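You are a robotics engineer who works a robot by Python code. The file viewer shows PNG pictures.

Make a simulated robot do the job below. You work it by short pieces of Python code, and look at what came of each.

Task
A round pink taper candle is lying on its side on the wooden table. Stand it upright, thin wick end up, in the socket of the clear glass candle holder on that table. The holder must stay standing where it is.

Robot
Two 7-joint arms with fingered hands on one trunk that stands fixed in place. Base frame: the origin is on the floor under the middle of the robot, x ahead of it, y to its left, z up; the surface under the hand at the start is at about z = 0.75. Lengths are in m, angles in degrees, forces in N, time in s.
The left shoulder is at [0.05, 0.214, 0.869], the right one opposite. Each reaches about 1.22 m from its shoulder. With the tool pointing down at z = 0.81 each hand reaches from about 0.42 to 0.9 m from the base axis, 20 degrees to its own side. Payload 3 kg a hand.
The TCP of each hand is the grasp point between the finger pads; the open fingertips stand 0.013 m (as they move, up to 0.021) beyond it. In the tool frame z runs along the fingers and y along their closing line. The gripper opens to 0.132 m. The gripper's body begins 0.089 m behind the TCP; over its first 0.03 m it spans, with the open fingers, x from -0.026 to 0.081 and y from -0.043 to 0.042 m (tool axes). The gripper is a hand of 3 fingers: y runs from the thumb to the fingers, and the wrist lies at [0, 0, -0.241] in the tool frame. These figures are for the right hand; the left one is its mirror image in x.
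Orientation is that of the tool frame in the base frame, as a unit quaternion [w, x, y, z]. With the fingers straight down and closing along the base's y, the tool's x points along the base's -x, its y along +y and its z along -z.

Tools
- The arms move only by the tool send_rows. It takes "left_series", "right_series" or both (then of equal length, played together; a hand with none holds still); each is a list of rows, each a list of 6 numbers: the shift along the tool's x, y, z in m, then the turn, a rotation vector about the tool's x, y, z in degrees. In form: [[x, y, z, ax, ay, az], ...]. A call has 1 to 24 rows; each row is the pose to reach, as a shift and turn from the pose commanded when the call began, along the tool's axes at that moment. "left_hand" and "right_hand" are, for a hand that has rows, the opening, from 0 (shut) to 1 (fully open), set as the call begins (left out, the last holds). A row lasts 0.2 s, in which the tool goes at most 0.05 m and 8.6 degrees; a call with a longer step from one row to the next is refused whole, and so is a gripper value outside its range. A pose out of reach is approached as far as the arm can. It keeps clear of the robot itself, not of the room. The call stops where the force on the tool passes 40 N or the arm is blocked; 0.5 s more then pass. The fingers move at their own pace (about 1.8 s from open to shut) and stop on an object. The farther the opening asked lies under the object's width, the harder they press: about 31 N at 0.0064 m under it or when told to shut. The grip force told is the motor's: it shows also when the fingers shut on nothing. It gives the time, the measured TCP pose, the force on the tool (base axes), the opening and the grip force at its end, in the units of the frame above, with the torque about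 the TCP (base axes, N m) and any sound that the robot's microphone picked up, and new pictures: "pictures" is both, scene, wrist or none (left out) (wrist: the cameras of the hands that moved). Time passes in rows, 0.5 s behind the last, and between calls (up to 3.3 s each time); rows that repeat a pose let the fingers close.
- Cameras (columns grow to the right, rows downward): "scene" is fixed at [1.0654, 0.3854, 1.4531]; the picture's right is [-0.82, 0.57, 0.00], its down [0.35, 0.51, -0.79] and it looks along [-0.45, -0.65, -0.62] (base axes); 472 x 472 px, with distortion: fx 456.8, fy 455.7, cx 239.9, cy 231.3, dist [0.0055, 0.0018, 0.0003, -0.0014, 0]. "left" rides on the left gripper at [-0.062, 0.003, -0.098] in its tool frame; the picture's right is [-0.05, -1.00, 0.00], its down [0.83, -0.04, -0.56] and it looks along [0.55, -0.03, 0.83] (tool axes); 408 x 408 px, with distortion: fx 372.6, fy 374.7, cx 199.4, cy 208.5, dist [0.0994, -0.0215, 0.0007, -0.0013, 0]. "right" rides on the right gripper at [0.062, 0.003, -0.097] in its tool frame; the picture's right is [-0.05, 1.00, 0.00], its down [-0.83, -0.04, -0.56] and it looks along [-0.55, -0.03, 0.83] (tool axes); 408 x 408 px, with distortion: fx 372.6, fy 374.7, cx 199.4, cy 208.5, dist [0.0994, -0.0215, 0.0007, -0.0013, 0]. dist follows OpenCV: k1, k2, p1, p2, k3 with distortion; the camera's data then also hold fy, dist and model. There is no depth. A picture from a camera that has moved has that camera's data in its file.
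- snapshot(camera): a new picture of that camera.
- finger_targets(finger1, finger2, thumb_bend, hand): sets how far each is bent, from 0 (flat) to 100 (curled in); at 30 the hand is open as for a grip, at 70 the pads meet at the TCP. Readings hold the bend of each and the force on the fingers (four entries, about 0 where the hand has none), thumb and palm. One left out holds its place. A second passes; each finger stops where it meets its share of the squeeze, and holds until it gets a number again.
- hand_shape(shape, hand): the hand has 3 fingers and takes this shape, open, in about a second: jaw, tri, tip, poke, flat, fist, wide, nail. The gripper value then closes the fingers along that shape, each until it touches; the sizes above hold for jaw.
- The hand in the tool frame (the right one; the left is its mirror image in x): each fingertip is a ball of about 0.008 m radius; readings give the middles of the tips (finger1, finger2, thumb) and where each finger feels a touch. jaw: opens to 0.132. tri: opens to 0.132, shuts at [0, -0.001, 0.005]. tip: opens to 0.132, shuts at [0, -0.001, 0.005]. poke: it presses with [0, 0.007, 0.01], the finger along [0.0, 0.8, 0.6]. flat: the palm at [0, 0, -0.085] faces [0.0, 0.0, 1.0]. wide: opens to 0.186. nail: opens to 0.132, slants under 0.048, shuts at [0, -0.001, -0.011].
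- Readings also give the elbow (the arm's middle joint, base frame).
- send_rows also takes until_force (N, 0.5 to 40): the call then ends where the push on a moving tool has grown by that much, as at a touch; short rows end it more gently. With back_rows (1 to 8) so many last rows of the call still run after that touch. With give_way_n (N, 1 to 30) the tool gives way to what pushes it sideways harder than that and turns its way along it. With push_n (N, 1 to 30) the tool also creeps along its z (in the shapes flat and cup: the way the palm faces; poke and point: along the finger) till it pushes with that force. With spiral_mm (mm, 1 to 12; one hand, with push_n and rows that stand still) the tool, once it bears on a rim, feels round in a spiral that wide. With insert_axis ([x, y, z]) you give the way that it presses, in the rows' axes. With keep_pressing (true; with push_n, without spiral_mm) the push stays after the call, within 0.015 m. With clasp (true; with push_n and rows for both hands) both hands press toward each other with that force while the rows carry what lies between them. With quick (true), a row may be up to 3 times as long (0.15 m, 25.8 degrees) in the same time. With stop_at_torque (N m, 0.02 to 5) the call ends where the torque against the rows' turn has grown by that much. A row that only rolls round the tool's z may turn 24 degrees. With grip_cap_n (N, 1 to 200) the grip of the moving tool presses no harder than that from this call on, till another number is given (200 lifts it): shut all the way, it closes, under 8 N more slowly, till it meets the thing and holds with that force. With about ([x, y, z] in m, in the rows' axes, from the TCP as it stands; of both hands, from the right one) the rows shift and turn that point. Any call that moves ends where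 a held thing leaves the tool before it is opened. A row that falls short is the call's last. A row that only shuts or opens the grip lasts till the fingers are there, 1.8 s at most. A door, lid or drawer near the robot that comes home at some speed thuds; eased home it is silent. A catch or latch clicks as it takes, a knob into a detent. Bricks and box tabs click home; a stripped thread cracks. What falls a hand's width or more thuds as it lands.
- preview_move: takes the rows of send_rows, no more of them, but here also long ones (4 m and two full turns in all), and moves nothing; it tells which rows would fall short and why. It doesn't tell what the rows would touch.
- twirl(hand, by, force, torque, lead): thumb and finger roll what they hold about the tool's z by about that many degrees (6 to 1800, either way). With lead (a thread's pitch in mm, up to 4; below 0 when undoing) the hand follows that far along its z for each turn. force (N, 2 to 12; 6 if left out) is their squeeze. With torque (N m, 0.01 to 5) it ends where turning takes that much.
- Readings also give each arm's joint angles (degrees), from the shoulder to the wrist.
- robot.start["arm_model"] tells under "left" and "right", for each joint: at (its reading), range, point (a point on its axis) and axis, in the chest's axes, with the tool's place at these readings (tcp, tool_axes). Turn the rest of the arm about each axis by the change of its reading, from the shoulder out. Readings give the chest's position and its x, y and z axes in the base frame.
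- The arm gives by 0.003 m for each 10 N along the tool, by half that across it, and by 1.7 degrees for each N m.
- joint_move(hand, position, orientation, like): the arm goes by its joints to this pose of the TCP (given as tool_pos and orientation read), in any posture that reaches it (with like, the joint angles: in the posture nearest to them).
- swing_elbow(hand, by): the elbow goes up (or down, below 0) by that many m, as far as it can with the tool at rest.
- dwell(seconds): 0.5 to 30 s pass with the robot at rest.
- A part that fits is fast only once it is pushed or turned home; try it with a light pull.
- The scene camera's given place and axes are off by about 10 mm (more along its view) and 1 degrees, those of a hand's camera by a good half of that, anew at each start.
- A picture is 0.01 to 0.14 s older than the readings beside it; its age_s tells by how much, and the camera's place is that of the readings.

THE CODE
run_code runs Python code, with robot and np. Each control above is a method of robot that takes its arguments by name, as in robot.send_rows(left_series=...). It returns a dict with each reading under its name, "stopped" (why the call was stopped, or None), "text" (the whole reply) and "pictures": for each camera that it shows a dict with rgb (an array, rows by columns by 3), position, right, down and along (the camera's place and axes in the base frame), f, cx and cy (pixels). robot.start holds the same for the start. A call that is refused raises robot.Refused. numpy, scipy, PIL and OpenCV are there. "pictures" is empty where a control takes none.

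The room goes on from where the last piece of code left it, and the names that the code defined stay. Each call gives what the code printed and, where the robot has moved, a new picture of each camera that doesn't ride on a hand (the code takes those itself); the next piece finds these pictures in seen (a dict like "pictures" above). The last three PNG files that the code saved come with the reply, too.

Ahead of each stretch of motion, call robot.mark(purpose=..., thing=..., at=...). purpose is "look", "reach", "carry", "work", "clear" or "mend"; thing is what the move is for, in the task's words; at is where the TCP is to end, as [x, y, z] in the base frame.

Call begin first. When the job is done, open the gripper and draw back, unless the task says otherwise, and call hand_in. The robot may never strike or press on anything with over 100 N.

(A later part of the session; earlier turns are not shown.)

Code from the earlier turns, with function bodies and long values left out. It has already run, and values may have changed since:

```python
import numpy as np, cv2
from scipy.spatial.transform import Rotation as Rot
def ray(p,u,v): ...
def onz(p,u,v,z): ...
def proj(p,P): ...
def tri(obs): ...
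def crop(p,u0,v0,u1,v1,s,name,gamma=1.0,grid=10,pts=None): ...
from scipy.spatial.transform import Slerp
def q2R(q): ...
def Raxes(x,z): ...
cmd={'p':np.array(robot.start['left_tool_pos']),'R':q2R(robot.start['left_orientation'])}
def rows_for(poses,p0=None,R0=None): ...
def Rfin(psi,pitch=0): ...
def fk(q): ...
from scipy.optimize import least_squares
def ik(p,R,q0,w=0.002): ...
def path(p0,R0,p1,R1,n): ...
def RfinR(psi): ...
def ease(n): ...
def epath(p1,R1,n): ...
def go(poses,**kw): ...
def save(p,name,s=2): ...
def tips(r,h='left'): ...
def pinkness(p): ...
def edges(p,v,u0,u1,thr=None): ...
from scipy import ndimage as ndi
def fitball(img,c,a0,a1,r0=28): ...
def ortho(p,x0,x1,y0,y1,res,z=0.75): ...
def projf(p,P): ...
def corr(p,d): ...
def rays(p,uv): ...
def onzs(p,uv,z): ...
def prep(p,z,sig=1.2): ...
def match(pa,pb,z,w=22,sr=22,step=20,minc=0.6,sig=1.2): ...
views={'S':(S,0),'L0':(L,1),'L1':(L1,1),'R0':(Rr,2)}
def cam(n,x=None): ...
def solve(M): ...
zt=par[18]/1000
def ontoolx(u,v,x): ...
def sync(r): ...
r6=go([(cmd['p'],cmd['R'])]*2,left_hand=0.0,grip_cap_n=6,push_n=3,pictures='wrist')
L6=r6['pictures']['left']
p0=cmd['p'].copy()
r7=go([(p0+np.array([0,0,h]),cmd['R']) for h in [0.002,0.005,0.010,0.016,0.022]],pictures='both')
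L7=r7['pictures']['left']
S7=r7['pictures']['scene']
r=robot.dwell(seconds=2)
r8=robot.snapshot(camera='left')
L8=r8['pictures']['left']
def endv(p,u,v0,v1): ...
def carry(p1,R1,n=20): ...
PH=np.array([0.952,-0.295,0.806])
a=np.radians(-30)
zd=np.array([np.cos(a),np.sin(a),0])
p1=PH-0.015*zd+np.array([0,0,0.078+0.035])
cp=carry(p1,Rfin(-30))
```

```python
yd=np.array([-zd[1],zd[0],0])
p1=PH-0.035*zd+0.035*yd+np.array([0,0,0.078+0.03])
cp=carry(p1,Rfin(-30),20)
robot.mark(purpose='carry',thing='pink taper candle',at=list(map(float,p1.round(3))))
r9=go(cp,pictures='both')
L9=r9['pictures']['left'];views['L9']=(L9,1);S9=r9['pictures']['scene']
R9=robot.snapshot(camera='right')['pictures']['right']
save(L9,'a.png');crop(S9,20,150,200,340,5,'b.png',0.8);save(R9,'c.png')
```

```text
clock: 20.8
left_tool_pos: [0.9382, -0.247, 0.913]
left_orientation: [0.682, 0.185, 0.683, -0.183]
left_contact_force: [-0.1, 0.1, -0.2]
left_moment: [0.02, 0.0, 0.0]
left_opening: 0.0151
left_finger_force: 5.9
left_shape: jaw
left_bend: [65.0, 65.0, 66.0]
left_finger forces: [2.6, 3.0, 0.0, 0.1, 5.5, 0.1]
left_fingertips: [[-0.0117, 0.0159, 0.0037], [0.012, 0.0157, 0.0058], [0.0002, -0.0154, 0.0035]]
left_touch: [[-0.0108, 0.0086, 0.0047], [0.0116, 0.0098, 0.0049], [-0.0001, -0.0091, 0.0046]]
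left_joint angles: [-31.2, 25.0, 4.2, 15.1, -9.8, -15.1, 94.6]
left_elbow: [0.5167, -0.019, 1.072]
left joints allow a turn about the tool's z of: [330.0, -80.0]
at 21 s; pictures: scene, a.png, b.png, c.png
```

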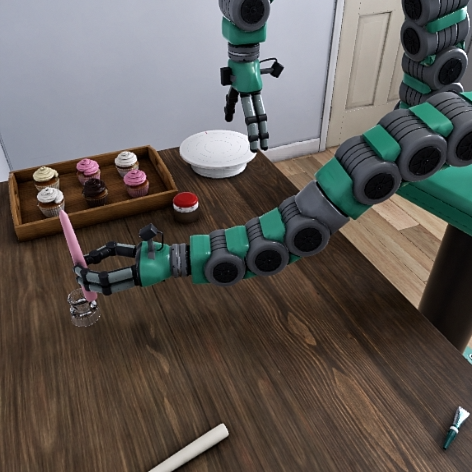

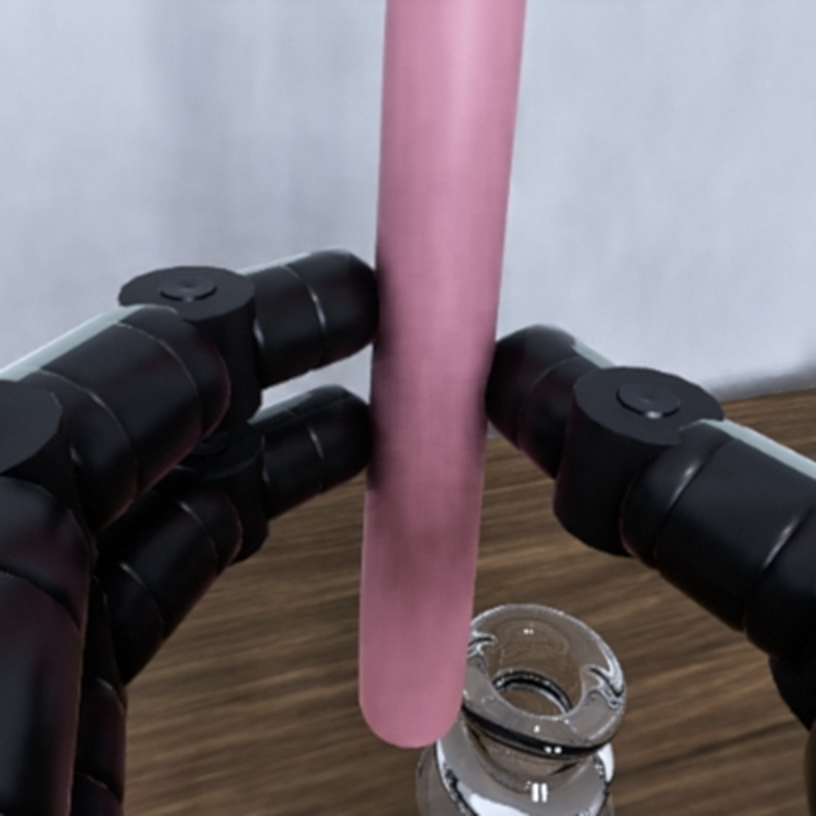

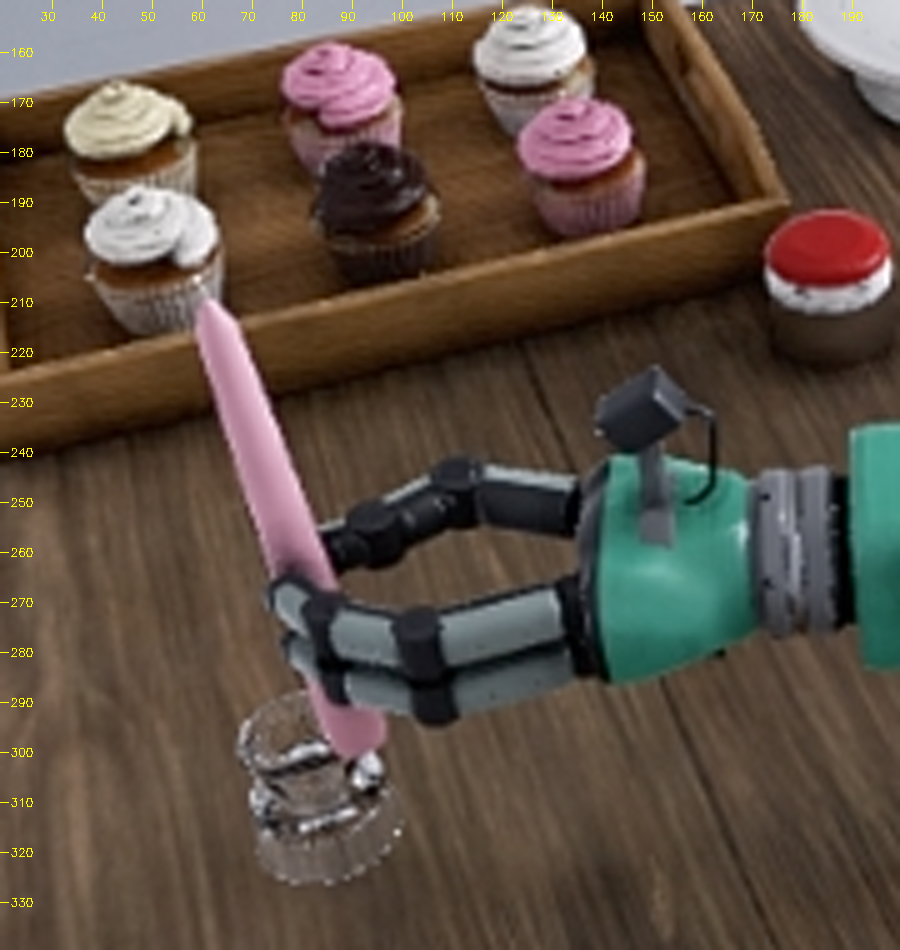

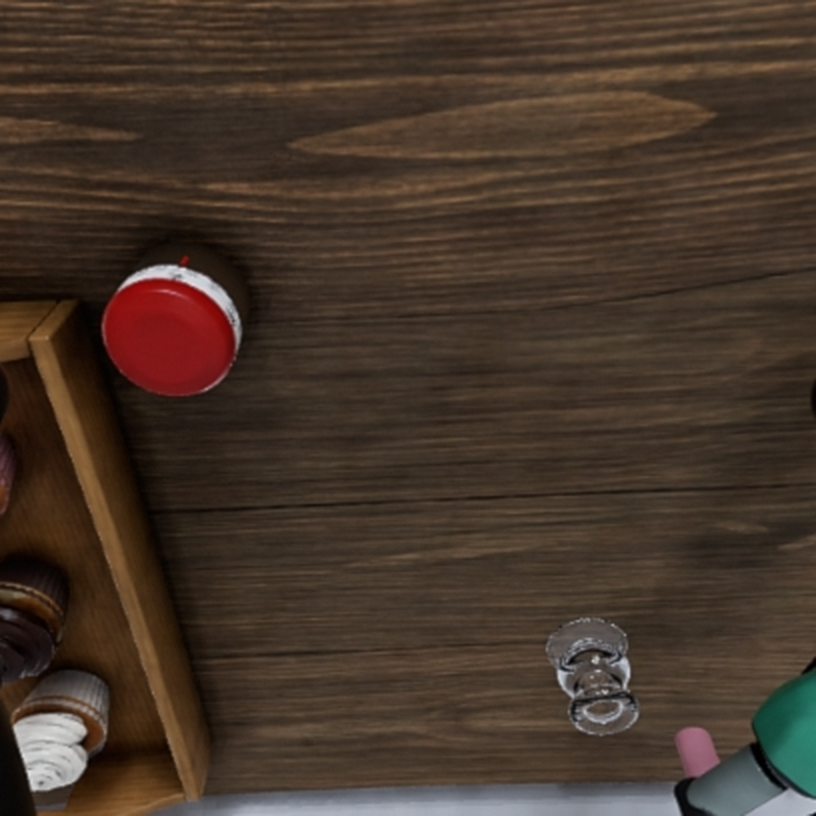

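```python
views['S9']=(S9,0);views['R9']=(R9,2)
for v in [5,60,260,300,330]: print(v,np.round(edges(L8,v,165,285),1))
crop(L9,170,285,325,405,6,'a.png',0.7)
crop(S9,50,200,110,330,8,'b.png',0.8)
crop(R9,270,330,375,405,9,'c.png',0.8)
```

```text
5 [192.3 263.6]
60 [190.2 258.4]
260 [181.5 238.7]
300 [179.4 236.2]
330 [178.7 233.2]
at 21 s; pictures: a.png, b.png, c.png
```

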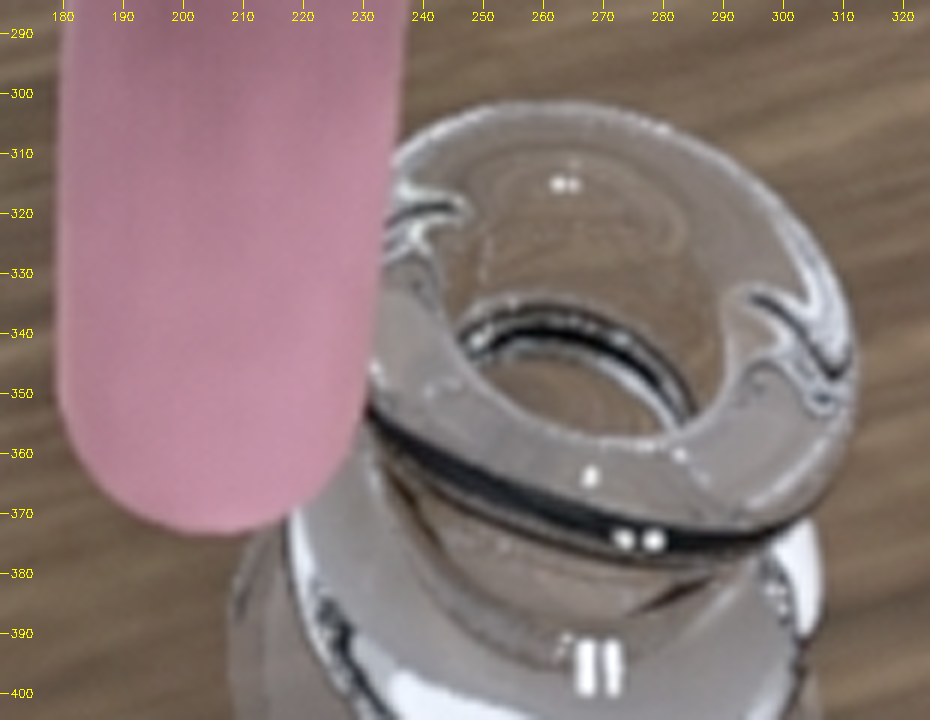

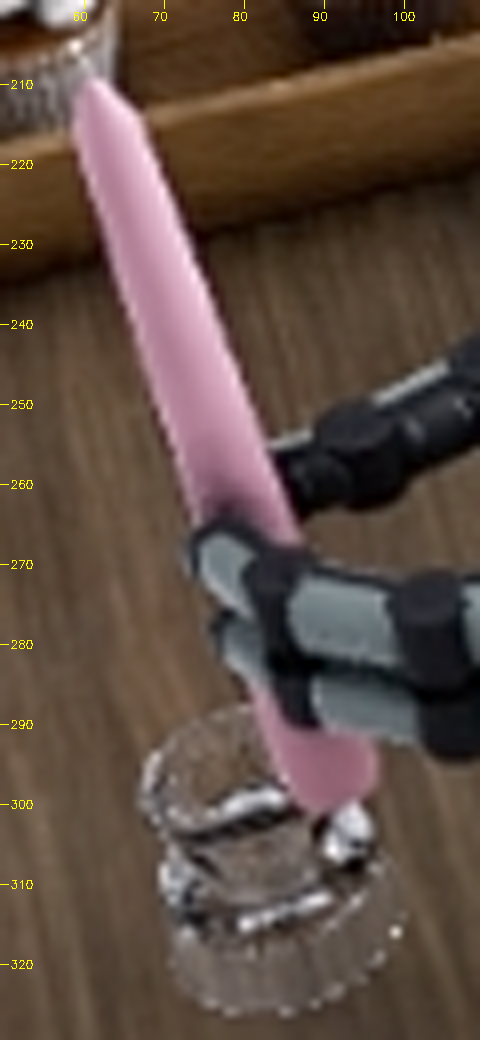

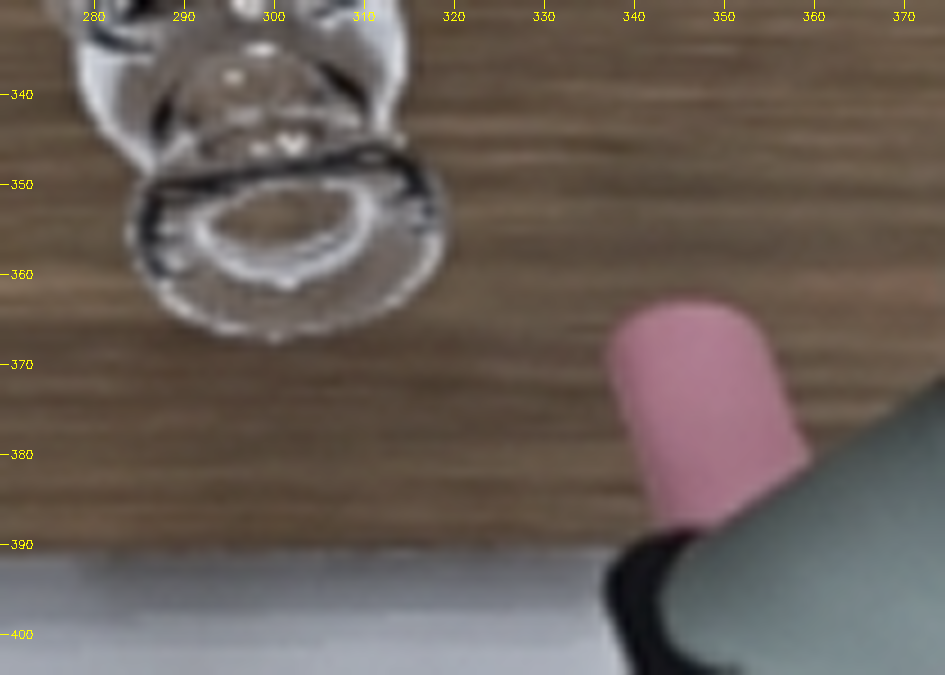

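```python
outL=[(236,310),(245,304.3),(255,301.8),(265,301.5),(280,305.3),(290,310.8),(300,319.5),(307,329.5),(311,339),(312.5,348),(311,357),(307,365),(300,373),(290,377.8),(278,379),(265,377),(250,371),(240,364)]
inL=[(244,338),(248,347),(255,353),(265,357.3),(275,358.5),(283,357),(289,351),(291.5,343)]
outR=[(283.7,355),(285.3,360),(290,364.6),(300,367.3),(308,366.3),(315,362.5),(318.8,357),(318.6,351),(315,345.7),(285,350)]
outS=[(67,299),(68.2,294),(72,290.3),(80,287.5),(86,287.5),(90,289.5),(92.2,293),(91.5,297),(68.7,302.5)]
th=np.linspace(0,2*np.pi,360,endpoint=False)
def ringdist(c,uv,C,a,Rm=np.eye(3)):
    P=C+a*(np.stack([np.cos(th),np.sin(th),0*th],1)@Rm.T)-c['position'];d=rays(c,uv)
    return np.linalg.norm(np.cross(P[None],d[:,None]),axis=2).min(1)
cL9,cS,cR=cam('L9'),cam('S'),cam('R0')
def f(x):
    return np.concatenate([ringdist(cL9,outL,x[:3],x[3])-x[4],ringdist(cR,outR,x[:3],x[3])-x[4],ringdist(cS,outS,x[:3],x[3])-x[4],ringdist(cL9,inL,x[:3],x[3])-x[5]])*1000
s=least_squares(f,[.952,-.295,.803,.019,.005,.005],x_scale=.001);print(s.x,s.fun.round(1));ring=s.x
# per camera
for n,c,o in [('L',cL9,outL),('R',cR,outR),('S',cS,outS)]:
    t=least_squares(lambda x:(ringdist(c,o,np.r_[x[:2],ring[2]],x[2])-ring[4])*1000,[.952,-.295,.019],x_scale=.001);print(n,t.x,np.abs(t.fun).mean())
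# candle edges
def chrom(p):
    im=p['rgb'].astype(float)+3;return np.log(im[...,0]/im[...,1])+np.log(im[...,2]/im[...,1])
def edgepts(p,segs,L=5):
    im=chrom(p);out=[]
    for (u,v,du,dv) in segs:
        t=np.arange(-L,L,0.1);n=np.array([du,dv])/np.hypot(du,dv)
        a=ndi.map_coordinates(im,[v+t*n[1],u+t*n[0]],order=1);h=(a[:10].mean()+a[-10:].mean())/2
        k=np.where(a>h)[0].max();out.append((u+t[k]*n[0],v+t[k]*n[1]))
    return np.array(out)
sideL=edgepts(L9,[(192,5,-1,0),(191,30,-1,0),(190,60,-1,0),(188.5,100,-1,0),(263,5,1,0),(261,30,1,0),(258,60,1,0),(254,100,1,0),(181,270,-1,0),(179.5,300,-1,0),(179,330,-1,0),(239,260,1,0),(236,295,1,0)])
endL=np.array([(180.3,354),(184,362.3),(190,368.3),(198,372.3),(207,373.6),(215,372.2),(222,367.8),(227,361.5),(230,354)])
sideS=np.array([(59.6,220),(63,230),(66.2,240),(69.4,250),(72.6,260),(69.7,220),(73.3,230),(76.9,240),(80.5,250),(83,293)])
sideR=np.array([(338.2,374),(340.2,381),(342,387),(355.5,369),(357.5,375),(359.3,380)])
endS=np.array([(86.3,299.3),(89.5,300.9),(93,300.3),(96,298),(97,295)])
endR=np.array([(337.2,369),(338.7,365.6),(342,363.5),(346.5,362.7),(351,363.5),(353.8,365.5)])
def candle_res(x,obs):
    B=x[:3];ax=np.array([x[3],x[4],1]);ax/=np.linalg.norm(ax);res=[]
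    Rm=Rot.align_vectors([ax],[[0,0,1]])[0].as_matrix()
    for c,side,end,w in obs:
        for d in rays(c,side):
            n=np.cross(d,ax);n/=np.linalg.norm(n);o=c['position']-B
            h=np.linalg.lstsq(np.stack([ax,-d],1),o,rcond=None)[0][0]
            res.append(w*(abs(o@n)-(x[5]-x[6]*h)))
        res+=list(w*(ringdist(c,end,B+ax*0.002,x[5]-0.002,Rm)-0.002))
    return np.array(res)*1000
obs=[(cL9,sideL,endL,2),(cS,sideS,endS,1),(cR,sideR,endR,1)]
s=least_squares(candle_res,[.942,-.249,.836,0,0,.011,.025],args=(obs,),x_scale=.001);cn=s.x;print(cn,s.fun.round(1))
Rt=q2R(r9['left_orientation']);pt=np.array(r9['left_tool_pos'])
print('base in tool',Rt.inv().apply(cn[:3]-pt),'axis in tool',Rt.inv().apply([cn[3],cn[4],1]),'tilt deg',np.degrees(cn[3:5]))
```

```text
[ 0.9535 -0.2961  0.8061  0.0237  0.001   0.0103] [-0.5  0.2  0.5  0.7  0.6  0.2 -0.3 -0.9 -0.8 -0.5 -0.1  0.1 -0.1 -0.1  0.2  0.4  0.4  0.3 -0.6  0.6 -0.5 -0.2  0.3  0.2 -0.2  0.   1.3  0.3  0.4
 -0.9 -0.5 -0.6 -0.1 -0.2  0.1 -0.2  0.5  0.4 -0.4 -0.5 -0.5 -0.3 -0.1  1.   0.4]
L [ 0.9548 -0.2971  0.0224] 0.23039306706075266
R [ 0.9528 -0.2953  0.0235] 0.5481589184619502
S [ 0.9522 -0.2963  0.0224] 0.2061065648383274
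[ 0.9399 -0.2477  0.8375  0.0438 -0.0127  0.011   0.0231] [-0.6 -0.3 -0.3 -0.3  0.2  0.1  0.1 -0.2  1.2  1.8  1.  -0.7 -1.1 -0.7 -3.8 -2.  -0.8 -0.4 -0.5 -1.1 -2.9 -2.  -0.2 -0.2  0.1  0.3  0.6  0.7  0.3
 -0.1 -0.5  1.8  0.2  0.2 -0.3 -1.1 -1.9 -0.2  0.4  0.8 -0.1 -0.2 -0.2 -1.1 -1.4 -1.2 -1.1 -1.  -0.6]
base in tool [0.0755 0.     0.002 ] axis in tool [-1.0001  0.0134  0.0422] tilt deg [ 2.5124 -0.7305]
at 21 s; pictures: none, as the robot has not moved
```

```python
pairs=[('S','L0'),('S','L1'),('S','R0'),('L1','L2'),('L1','L4'),('L1','L7'),('S','L9'),('R0','L9')]
M={}
for a,b in pairs:
    small=('L2' in (a,b)) or ('L4' in (a,b)) or ('L7' in (a,b))
    M[(a,b)]=match(cam(a),cam(b),zt,sr=7,w=12 if small else (16 if 'L9' in (a,b) else 22),step=12 if small or 'L9' in (a,b) else 30)
    print(a,b,len(M[(a,b)]),np.median([m[4] for m in M[(a,b)]],0) if M[(a,b)] else None)
s=least_squares(candle_res,cn,args=([(cS,sideS,endS,1),(cR,sideR,endR,1)],),x_scale=.001);print('S+R',s.x,s.fun.round(1));cnSR=s.x
print('base in tool',Rt.inv().apply(cnSR[:3]-pt),'tilt',np.degrees(cnSR[3:5]))
def f(x): return np.concatenate([ringdist(cR,outR,x[:3],x[3])-x[4],ringdist(cS,outS,x[:3],x[3])-x[4]])*1000
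s=least_squares(f,[.952,-.295,.803,.019,.005],x_scale=.001);print('ring S+R',s.x,s.fun.round(1))
def f(x): return np.concatenate([ringdist(cL9,outL,np.r_[x[:2],0.805],x[2])-x[3],ringdist(cL9,inL,np.r_[x[:2],0.805],x[2])-x[4]])*1000
s=least_squares(f,[.952,-.295,.019,.005,.005],x_scale=.001);print('ring L',s.x,s.fun.round(1))
# candle in the hand camera: edges from the picture over the dark table
sideL8=np.array([(e,v) for v in [5,30,60,90,260,280,300,330] for e in edges(L8,v,165,285)])
def g(x):
    axp=Rt.inv().apply(x[:3]+np.array([x[3],x[4],1])*0.077-pt)
    return np.r_[candle_res(x,[(cL9,sideL8,endL,2)]),(axp[2]-0.0046)*2000,(x[6]-0.028)*300]
s=least_squares(g,cn,x_scale=.001);print('L',s.x,s.fun.round(1));cnL=s.x
print('base in tool',Rt.inv().apply(cnL[:3]-pt),'tilt',np.degrees(cnL[3:5]),Rt.inv().apply([cnL[3],cnL[4],1]))
```

```text
S L0 42 [0.0314 0.0331]
S L1 21 [-0.0401 -0.21  ]
S R0 178 [0.0179 0.0983]
L1 L2 27 [ 0.0155 -0.1625]
L1 L4 32 [ 0.176  -0.4166]
L1 L7 28 [1.7061 0.397 ]
S L9 19 [ 2.2936 -0.3053]
R0 L9 17 [ 1.931  -1.4278]
S+R [ 0.9415 -0.2471  0.8382  0.0253 -0.0627  0.0108  0.0213] [ 0.  -0.2 -0.1  0.   0.1  0.2  0.  -0.1 -0.3  0.7 -0.9 -0.   0.2 -0.1 -0.3  0.1  0.2  0.2 -0.1  0.1  0.4 -0.4 -0.2  0.1  0.3  0.3 -0.1]
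base in tool [0.0748 0.0014 0.0031] tilt [ 1.4502 -3.5903]
ring S+R [ 0.9523 -0.2951  0.8057  0.0183  0.005 ] [ 0.1 -0.4 -0.4 -0.2  0.   0.   0.2  0.2  0.5  0.4  0.2  0.6  0.3 -0.4  0.1  0.1  0.1 -0.9 -0.5]
ring L [ 0.9549 -0.2975  0.0175  0.0053  0.0042] [ 0.1  0.2  0.1  0.1  0.  -0.1 -0.2 -0.2  0.1  0.4  0.3  0.3  0.4  0.2 -0.2 -0.5 -0.6 -0.4  0.2 -0.3 -0.4 -0.3 -0.2 -0.2  0.5  0.7]
L [ 0.9408 -0.2477  0.8357  0.0261 -0.0083  0.0113  0.0261] [ 0.1  0.4  0.1  0.4  0.   0.4 -0.   0.4  0.1 -1.1  0.1 -0.7  0.4 -0.7 -0.2 -1.3 -2.  -2.4 -0.1  1.   1.1  0.4 -0.9 -3.5 -1.   0.  -0.6]
base in tool [0.0773 0.0005 0.0027] tilt [ 1.4981 -0.4733] [-1.      0.0084  0.0247]
at 21 s; pictures: none, as the robot has not moved
```

```python
Bt=np.array([0.0765,0.0006,0.0026]);At=np.array([-1,0.008,0.03]);At/=np.linalg.norm(At)
Rc=Rot.align_vectors([[0,0,1]],[cmd['R'].apply(At)])[0]*cmd['R']
B0=cmd['p']+cmd['R'].apply(Bt)
B1=B0+np.array([0.012,-0.0487,-0.019])
sl=Slerp([0,1],Rot.concatenate([cmd['R'],Rc]));poses=[]
for s in ease(6):
    B=np.r_[B0[:2]+(B1-B0)[:2]*(1-(1-s)**1.3),B0[2]+(B1-B0)[2]*s**1.5];poses.append((B-sl(s).apply(Bt),sl(s)))
print(poses[-1][0])
robot.mark(purpose='carry',thing='pink taper candle',at=list(map(float,poses[-1][0].round(3))))
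r10=go(poses,pictures='both')
L10=r10['pictures']['left'];views['L10']=(L10,1);S10=r10['pictures']['scene']
R10=robot.snapshot(camera='right')['pictures']['right']
crop(L10,140,288,280,408,6,'a.png',0.7);crop(S10,40,195,110,330,7,'b.png',0.8);crop(R10,265,305,350,405,9,'c.png',0.8)
```

```text
[ 0.9489 -0.2953  0.8949]
clock: 22.8
left_tool_pos: [0.9492, -0.2955, 0.894]
left_orientation: [0.692, 0.184, 0.673, -0.185]
left_contact_force: [0.6, -0.4, -0.6]
left_moment: [0.0, -0.02, 0.02]
left_opening: 0.0151
left_finger_force: 6.4
left_shape: jaw
left_bend: [65.0, 65.0, 66.0]
left_finger forces: [2.6, 3.0, 0.1, 0.0, 5.5, 0.0]
left_fingertips: [[-0.0117, 0.0159, 0.0037], [0.012, 0.0157, 0.0058], [0.0002, -0.0154, 0.0035]]
left_touch: [[-0.0116, 0.0092, 0.0059], [0.0125, 0.0103, 0.0053], [0.0, -0.0091, 0.004]]
left_joint angles: [-34.2, 28.0, 3.7, 11.1, -5.4, -13.4, 93.1]
left_elbow: [0.5194, -0.0513, 1.0208]
left joints allow a turn about the tool's z of: [320.0, -130.0]
at 23 s; pictures: scene, a.png, b.png, c.png
```

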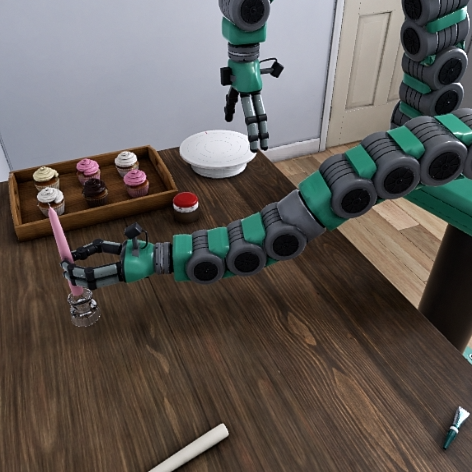

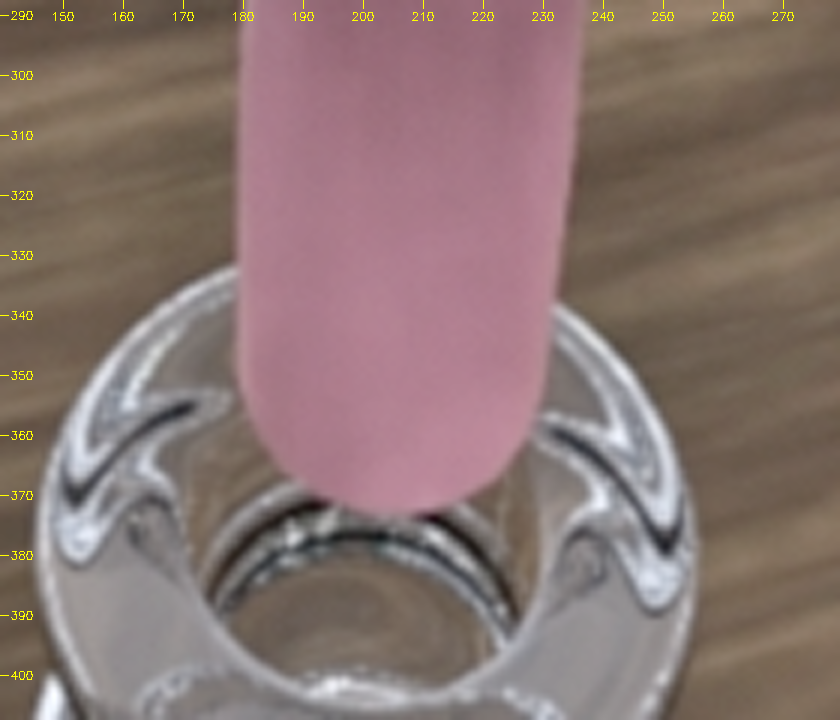

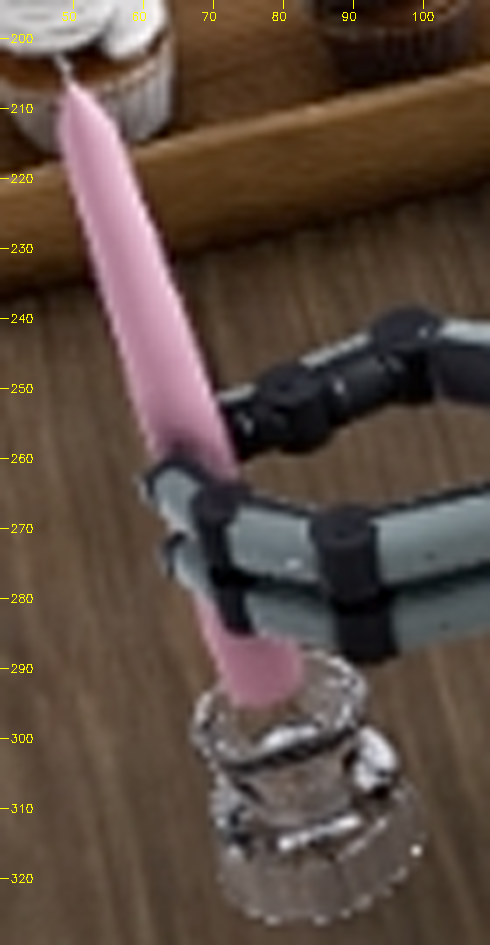

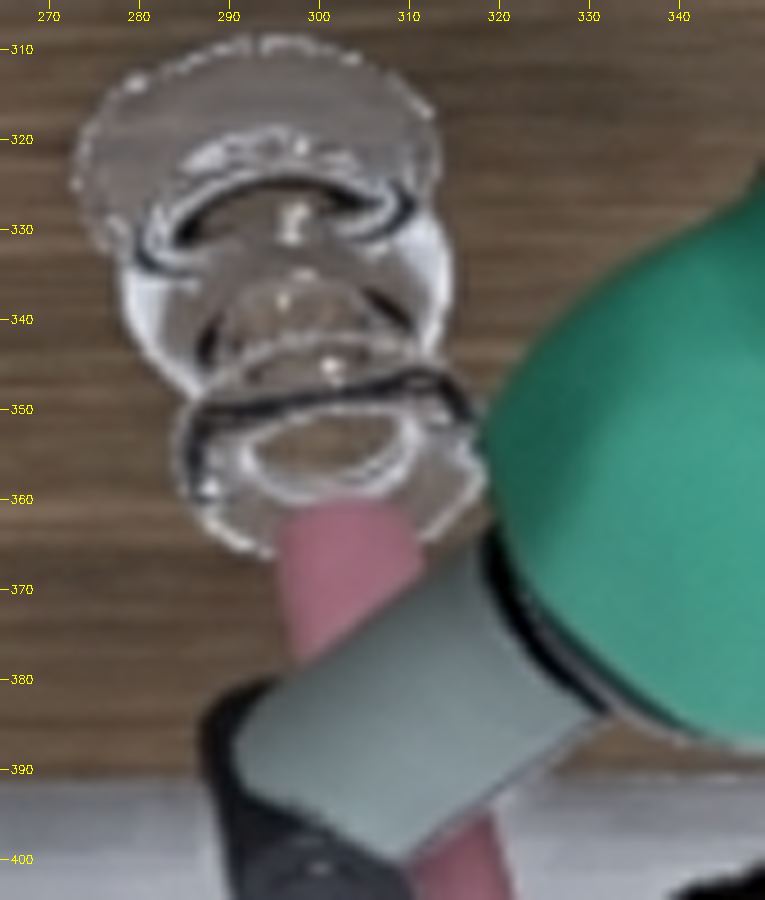

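```python
cL10=cam('L10');Rt=q2R(r10['left_orientation']);pt=np.array(r10['left_tool_pos'])
outL10=[(179,331.3),(168,337),(158,346),(150.5,357.5),(146.3,370),(145.3,381),(147,393),(152,404),(232.5,337.5),(241,344.5),(249,355.5),(254,367),(255.8,379),(255,391),(251,403)]
inL10=[(171.5,380),(175,389),(182,397.3),(192,403),(203,405),(214,403),(223,397),(229,388),(230.5,378)]
def f(x): return np.concatenate([ringdist(cL9,outL,x[:3],x[3])-x[4],ringdist(cL9,inL,x[:3],x[3])-x[5],ringdist(cL10,outL10,x[:3],x[3])-x[4],ringdist(cL10,inL10,x[:3],x[3])-x[5]])*1000
s=least_squares(f,[.952,-.295,.805,.018,.005,.005],x_scale=.001);print('ring L9+L10',s.x,np.abs(s.fun).mean())
for z in [0.804,0.806,0.808]:
    t=least_squares(lambda x:np.concatenate([ringdist(cL10,outL10,np.r_[x[:2],z],x[2])-0.005,ringdist(cL10,inL10,np.r_[x[:2],z],x[2])-x[3]])*1000,[.952,-.295,.018,.005],x_scale=.001);print(z,t.x,np.abs(t.fun).mean())
print('base by arm',pt+Rt.apply([0.0773,0.0005,0.0027]))
sideS10=np.array([(49.7,220),(53,230),(56.2,240),(59.4,250),(60.3,220),(63.9,230),(67.3,240),(70.9,250),(69.6,285),(82.6,288)])
endS10=np.array([(71.5,292),(73.3,294.6),(76.3,295.6),(80,294.6),(82.6,291.5)])
sideR10=np.array([(295.5,369),(296.8,374),(297.8,378),(311.5,367),(319.3,395),(321.5,402),(303.3,402)][:6])
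endR10=np.array([(295.2,365.5),(296.8,362.3),(300,360.6),(304,360),(308,361),(310.7,364)])
def g(x):
    return np.r_[candle_res(x,[(cS,sideS10,endS10,1),(cR,sideR10,endR10,1)]),(np.array([0.5,0.866])@x[3:5])*200]
s=least_squares(g,np.r_[.952,-.295,.817,0,0,.0108,.022],x_scale=.001);print('S+R candle',s.x,s.fun.round(1))
ax=np.array([[.9523,-.2951,z] for z in np.arange(0.75,1.03,0.01)])
crop(S10,40,195,110,330,7,'b.png',0.8,pts=projf(cS,ax));crop(R10,265,305,350,405,9,'c.png',0.8,pts=projf(cR,ax))
```

```text
ring L9+L10 [ 0.9535 -0.2958  0.8076  0.0185  0.0043  0.0052] 0.31374144342293125
0.804 [ 0.955  -0.297   0.0187  0.0054] 0.20488122397278907
0.806 [ 0.9538 -0.2962  0.0184  0.0053] 0.2002770421829252
0.808 [ 0.9527 -0.2955  0.0181  0.0052] 0.19631430664301464
base by arm [ 0.9538 -0.2971  0.8168]
S+R candle [ 0.952  -0.2967  0.8155  0.0058 -0.0035  0.0109  0.0175] [ 0.3  0.  -0.2 -0.4 -0.3  0.1  0.1  0.4  0.5 -1.5  1.7 -0.3 -1.  -1.7 -1.2 -0.3 -0.3 -0.2 -0.5 -0.1  0.2 -0.8 -0.8 -0.4 -0.5 -1.3  0.3 -0. ]
at 23 s; pictures: b.png, c.png
```

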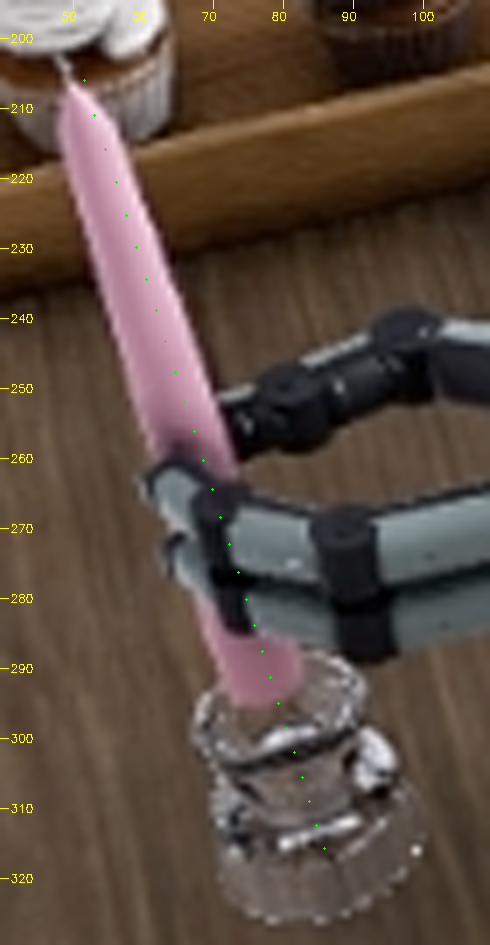

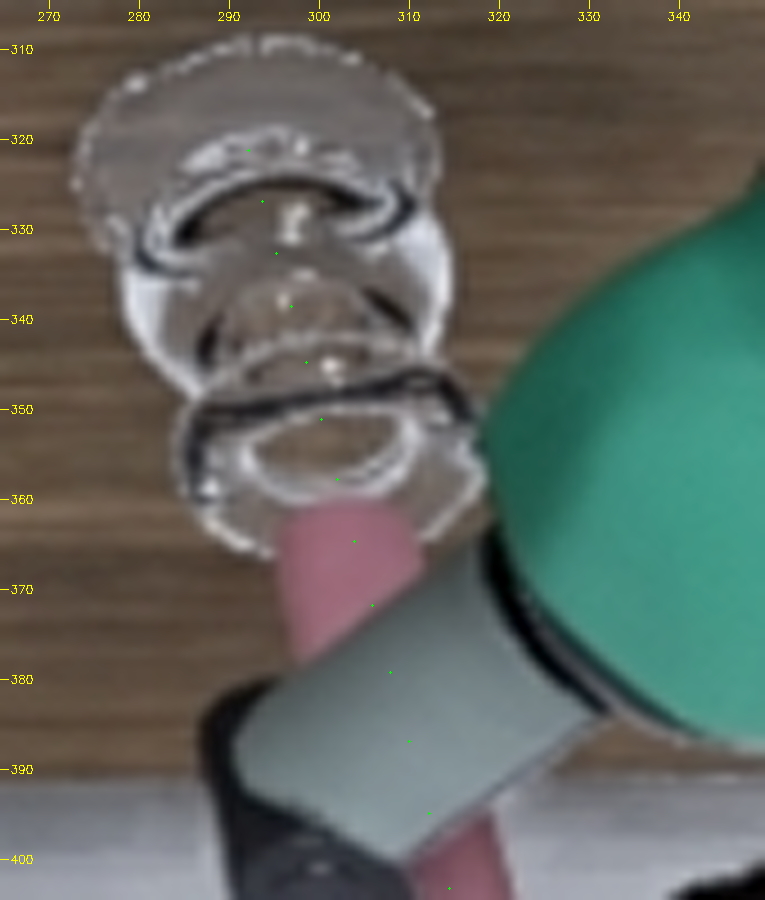

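```python
o=cL9['position'];d=ray(cL9,262,335.5);C=np.array([.9535,-.2958])
hs=np.linspace(.1,.3,2001);P=o+hs[:,None]*d;ins=np.where(np.linalg.norm(P[:,:2]-C,axis=1)<0.0122)[0];print('socket floor about',P[ins[-1]])
Rc=Rot.align_vectors([[0,0,1]],[[0.006,-0.0035,1]])[0]*cmd['R']
B0=cmd['p']+cmd['R'].apply(Bt)
dz=[0.002,0.005,0.009,0.013,0.017,0.021,0.024]+list(np.arange(0.026,0.045,0.0015))
sl=Slerp([0,1],Rot.concatenate([cmd['R'],Rc]));poses=[]
for i,h in enumerate(dz):
    s=min(1,(i+1)/2);B=B0+np.array([0,0.0014*s,-h]);poses.append((B-sl(s).apply(Bt),sl(s)))
robot.mark(purpose='carry',thing='pink taper candle',at=[0.949,-0.294,0.864])
r11=go(poses,until_force=2.2,pictures='both')
L11=r11['pictures']['left'];views['L11']=(L11,1);S11=r11['pictures']['scene']
R11=robot.snapshot(camera='right')['pictures']['right']
save(L11,'a.png');crop(S11,40,195,110,330,7,'b.png',0.8,pts=projf(cS,ax));crop(R11,265,305,350,405,9,'c.png',0.8)
```

```text
socket floor about [ 0.9637 -0.3025  0.7933]
clock: 27.7
left_tool_pos: [0.9483, -0.2932, 0.8491]
left_orientation: [0.695, 0.183, 0.67, -0.187]
left_contact_force: [0.2, 0.5, -0.2]
left_moment: [-0.01, 0.02, -0.01]
left_opening: 0.015
left_finger_force: 6.4
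left_shape: jaw
left_bend: [66.0, 65.0, 66.0]
left_finger forces: [2.8, 2.8, 0.1, 0.0, 5.6, 0.0]
left_fingertips: [[-0.0126, 0.0145, 0.0054], [0.012, 0.0157, 0.0058], [0.0002, -0.0154, 0.0035]]
left_touch: [[-0.0109, 0.0093, 0.0056], [0.0114, 0.0103, 0.0055], [0.0001, -0.0097, 0.0039]]
left_joint angles: [-33.7, 29.9, 3.3, 10.2, -4.7, -14.2, 93.3]
left_elbow: [0.5203, -0.0548, 0.9802]
left joints allow a turn about the tool's z of: [300.0, -120.0]
at 28 s; pictures: scene, a.png, b.png, c.png
```

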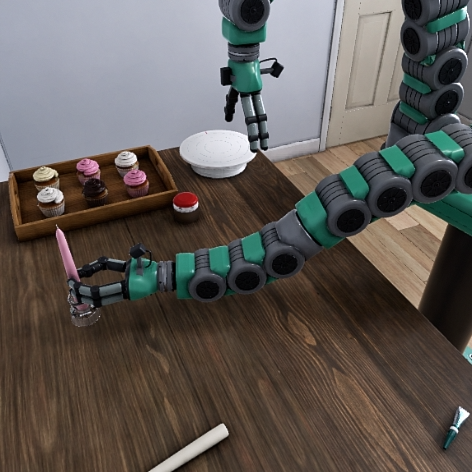

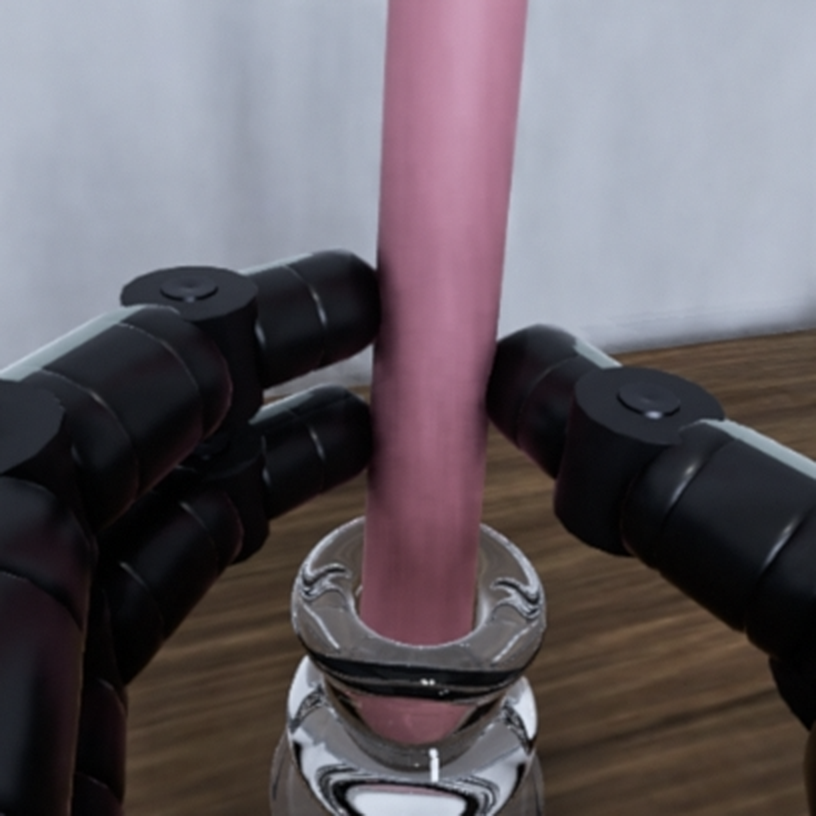

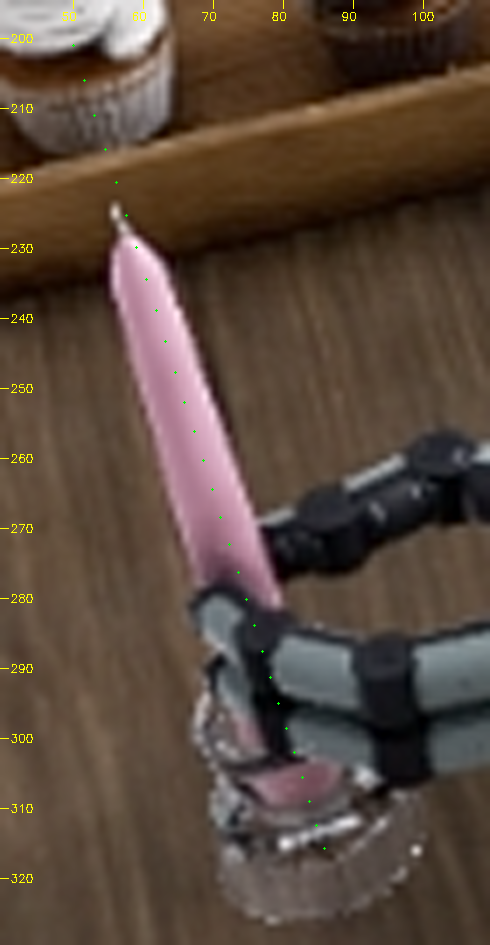

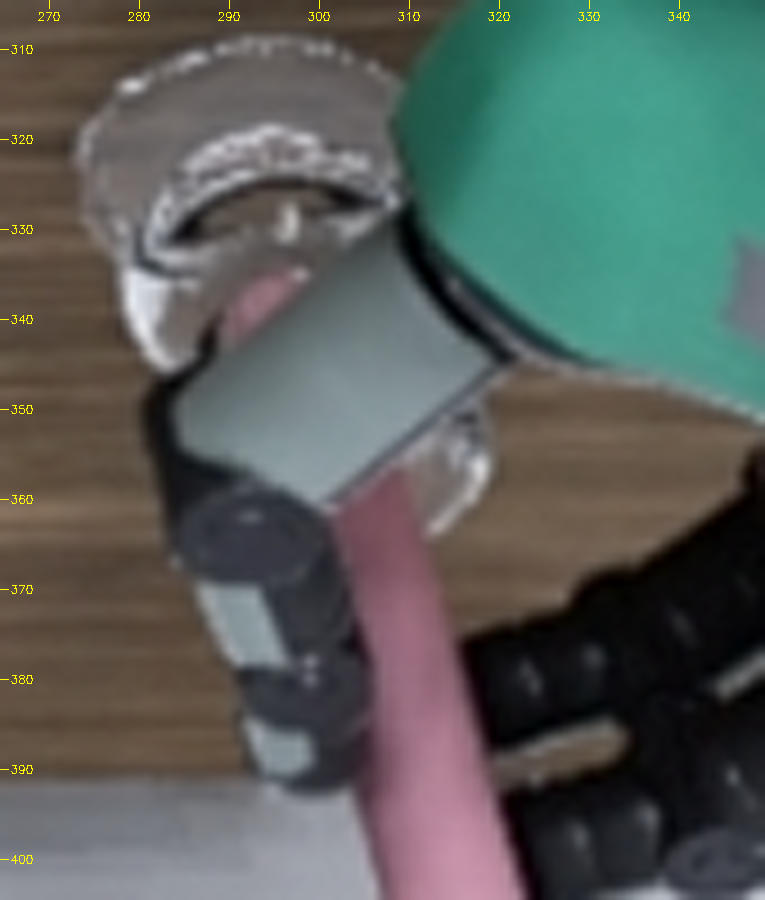

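```python
p0=cmd['p'].copy()
robot.mark(purpose='carry',thing='pink taper candle',at=[0.948,-0.293,0.84])
r12=go([(p0-np.array([0,0,h]),cmd['R']) for h in np.arange(0.0015,0.0136,0.0015)],until_force=2.0,pictures='both')
L12=r12['pictures']['left'];S12=r12['pictures']['scene']
R12=robot.snapshot(camera='right')['pictures']['right']
save(L12,'a.png');crop(S12,40,195,110,330,7,'b.png',0.8,pts=projf(cS,ax));crop(R12,265,305,350,405,9,'c.png',0.8)
```

```text
clock: 29.3
left_tool_pos: [0.9484, -0.2935, 0.8451]
left_orientation: [0.695, 0.183, 0.67, -0.187]
left_contact_force: [0.1, 0.3, -0.3]
left_moment: [-0.01, 0.0, -0.04]
left_opening: 0.0149
left_finger_force: 6.2
left_shape: jaw
left_bend: [66.0, 65.0, 66.0]
left_finger forces: [2.9, 2.8, 0.0, 0.0, 5.8, 0.0]
left_fingertips: [[-0.0126, 0.0145, 0.0054], [0.012, 0.0157, 0.0058], [0.0002, -0.0154, 0.0035]]
left_touch: [[-0.0114, 0.0092, 0.0045], [0.0117, 0.0093, 0.0047], [0.0, -0.0091, 0.0041]]
left_joint angles: [-33.6, 30.1, 3.2, 10.0, -4.6, -14.2, 93.3]
left_elbow: [0.5173, -0.0538, 0.9756]
left joints allow a turn about the tool's z of: [300.0, -110.0]
stopped in row 6 (left hand): the force on the tool changed by as much as was asked; the commanded pose now lies on the row's line, as far along as the tool got
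at 29 s; pictures: scene, a.png, b.png, c.png
```

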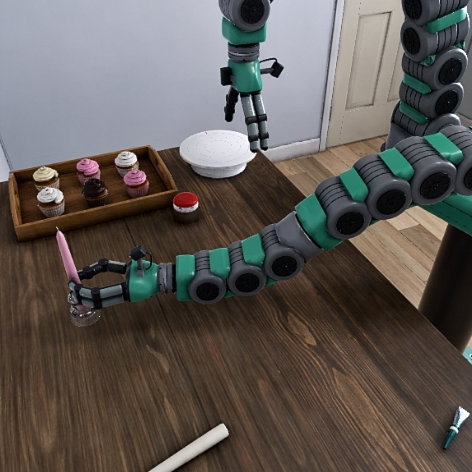

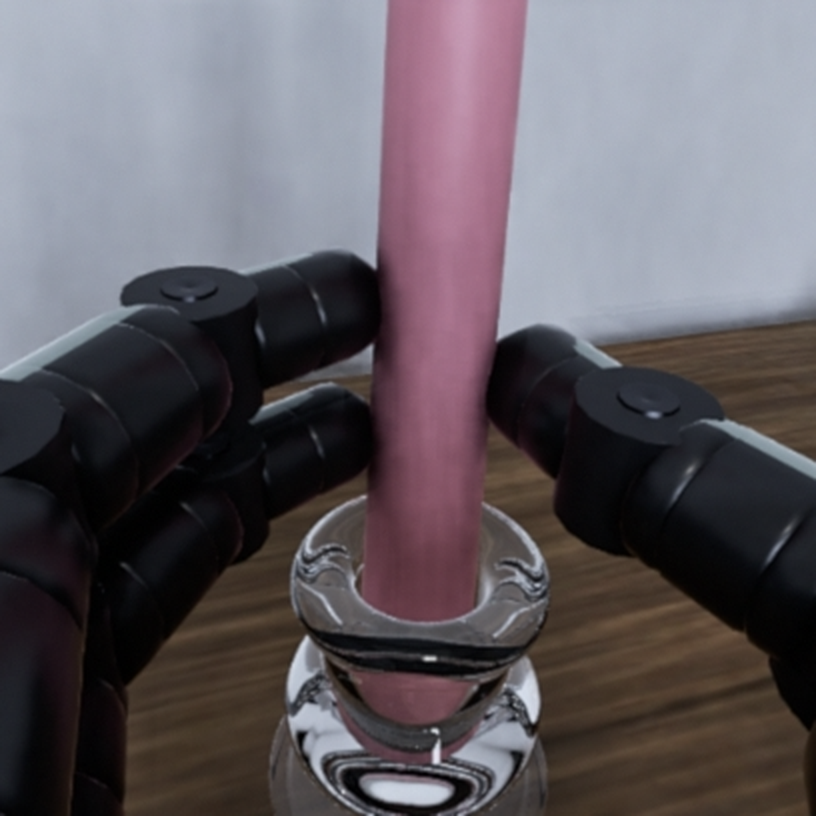

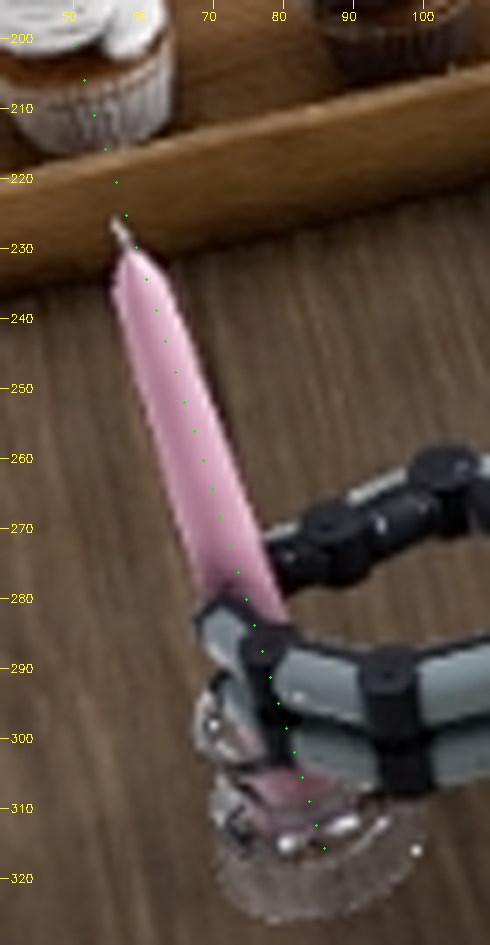

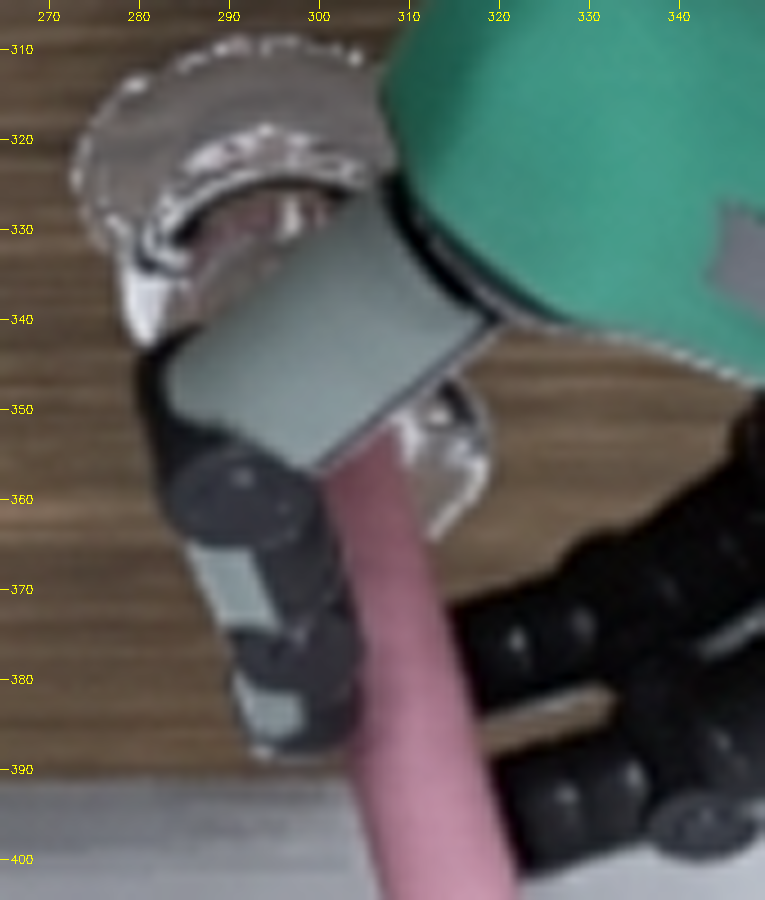

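```python
p0=cmd['p'].copy()
robot.mark(purpose='work',thing='pink taper candle',at=[0.948,-0.293,0.844])
r13=go([(p0-np.array([0,0,h]),cmd['R']) for h in [0.001,0.002,0.003,0.004,0.005,0.006]],until_force=3.0,pictures='wrist')
save(r13['pictures']['left'],'a.png')
```

```text
clock: 30.5
left_tool_pos: [0.9471, -0.2939, 0.8426]
left_orientation: [0.695, 0.183, 0.67, -0.187]
left_contact_force: [-0.6, 0.5, 1.8]
left_moment: [0.02, 0.01, 0.01]
left_opening: 0.0149
left_finger_force: 6.4
left_shape: jaw
left_bend: [66.0, 65.0, 66.0]
left_finger forces: [2.9, 2.8, 0.0, 0.0, 5.6, 0.1]
left_fingertips: [[-0.0126, 0.0145, 0.0054], [0.012, 0.0157, 0.0058], [0.0002, -0.0154, 0.0035]]
left_touch: [[-0.0105, 0.0091, 0.0048], [0.0119, 0.0095, 0.0052], [-0.0005, -0.0091, 0.0038]]
left_joint angles: [-33.5, 30.1, 3.2, 10.1, -4.5, -14.3, 93.2]
left_elbow: [0.5173, -0.0538, 0.9756]
left joints allow a turn about the tool's z of: [300.0, -110.0]
stopped in row 3 (left hand): the force on the tool changed by as much as was asked; the commanded pose now lies on the row's line, as far along as the tool got
at 31 s; pictures: scene, a.png
```

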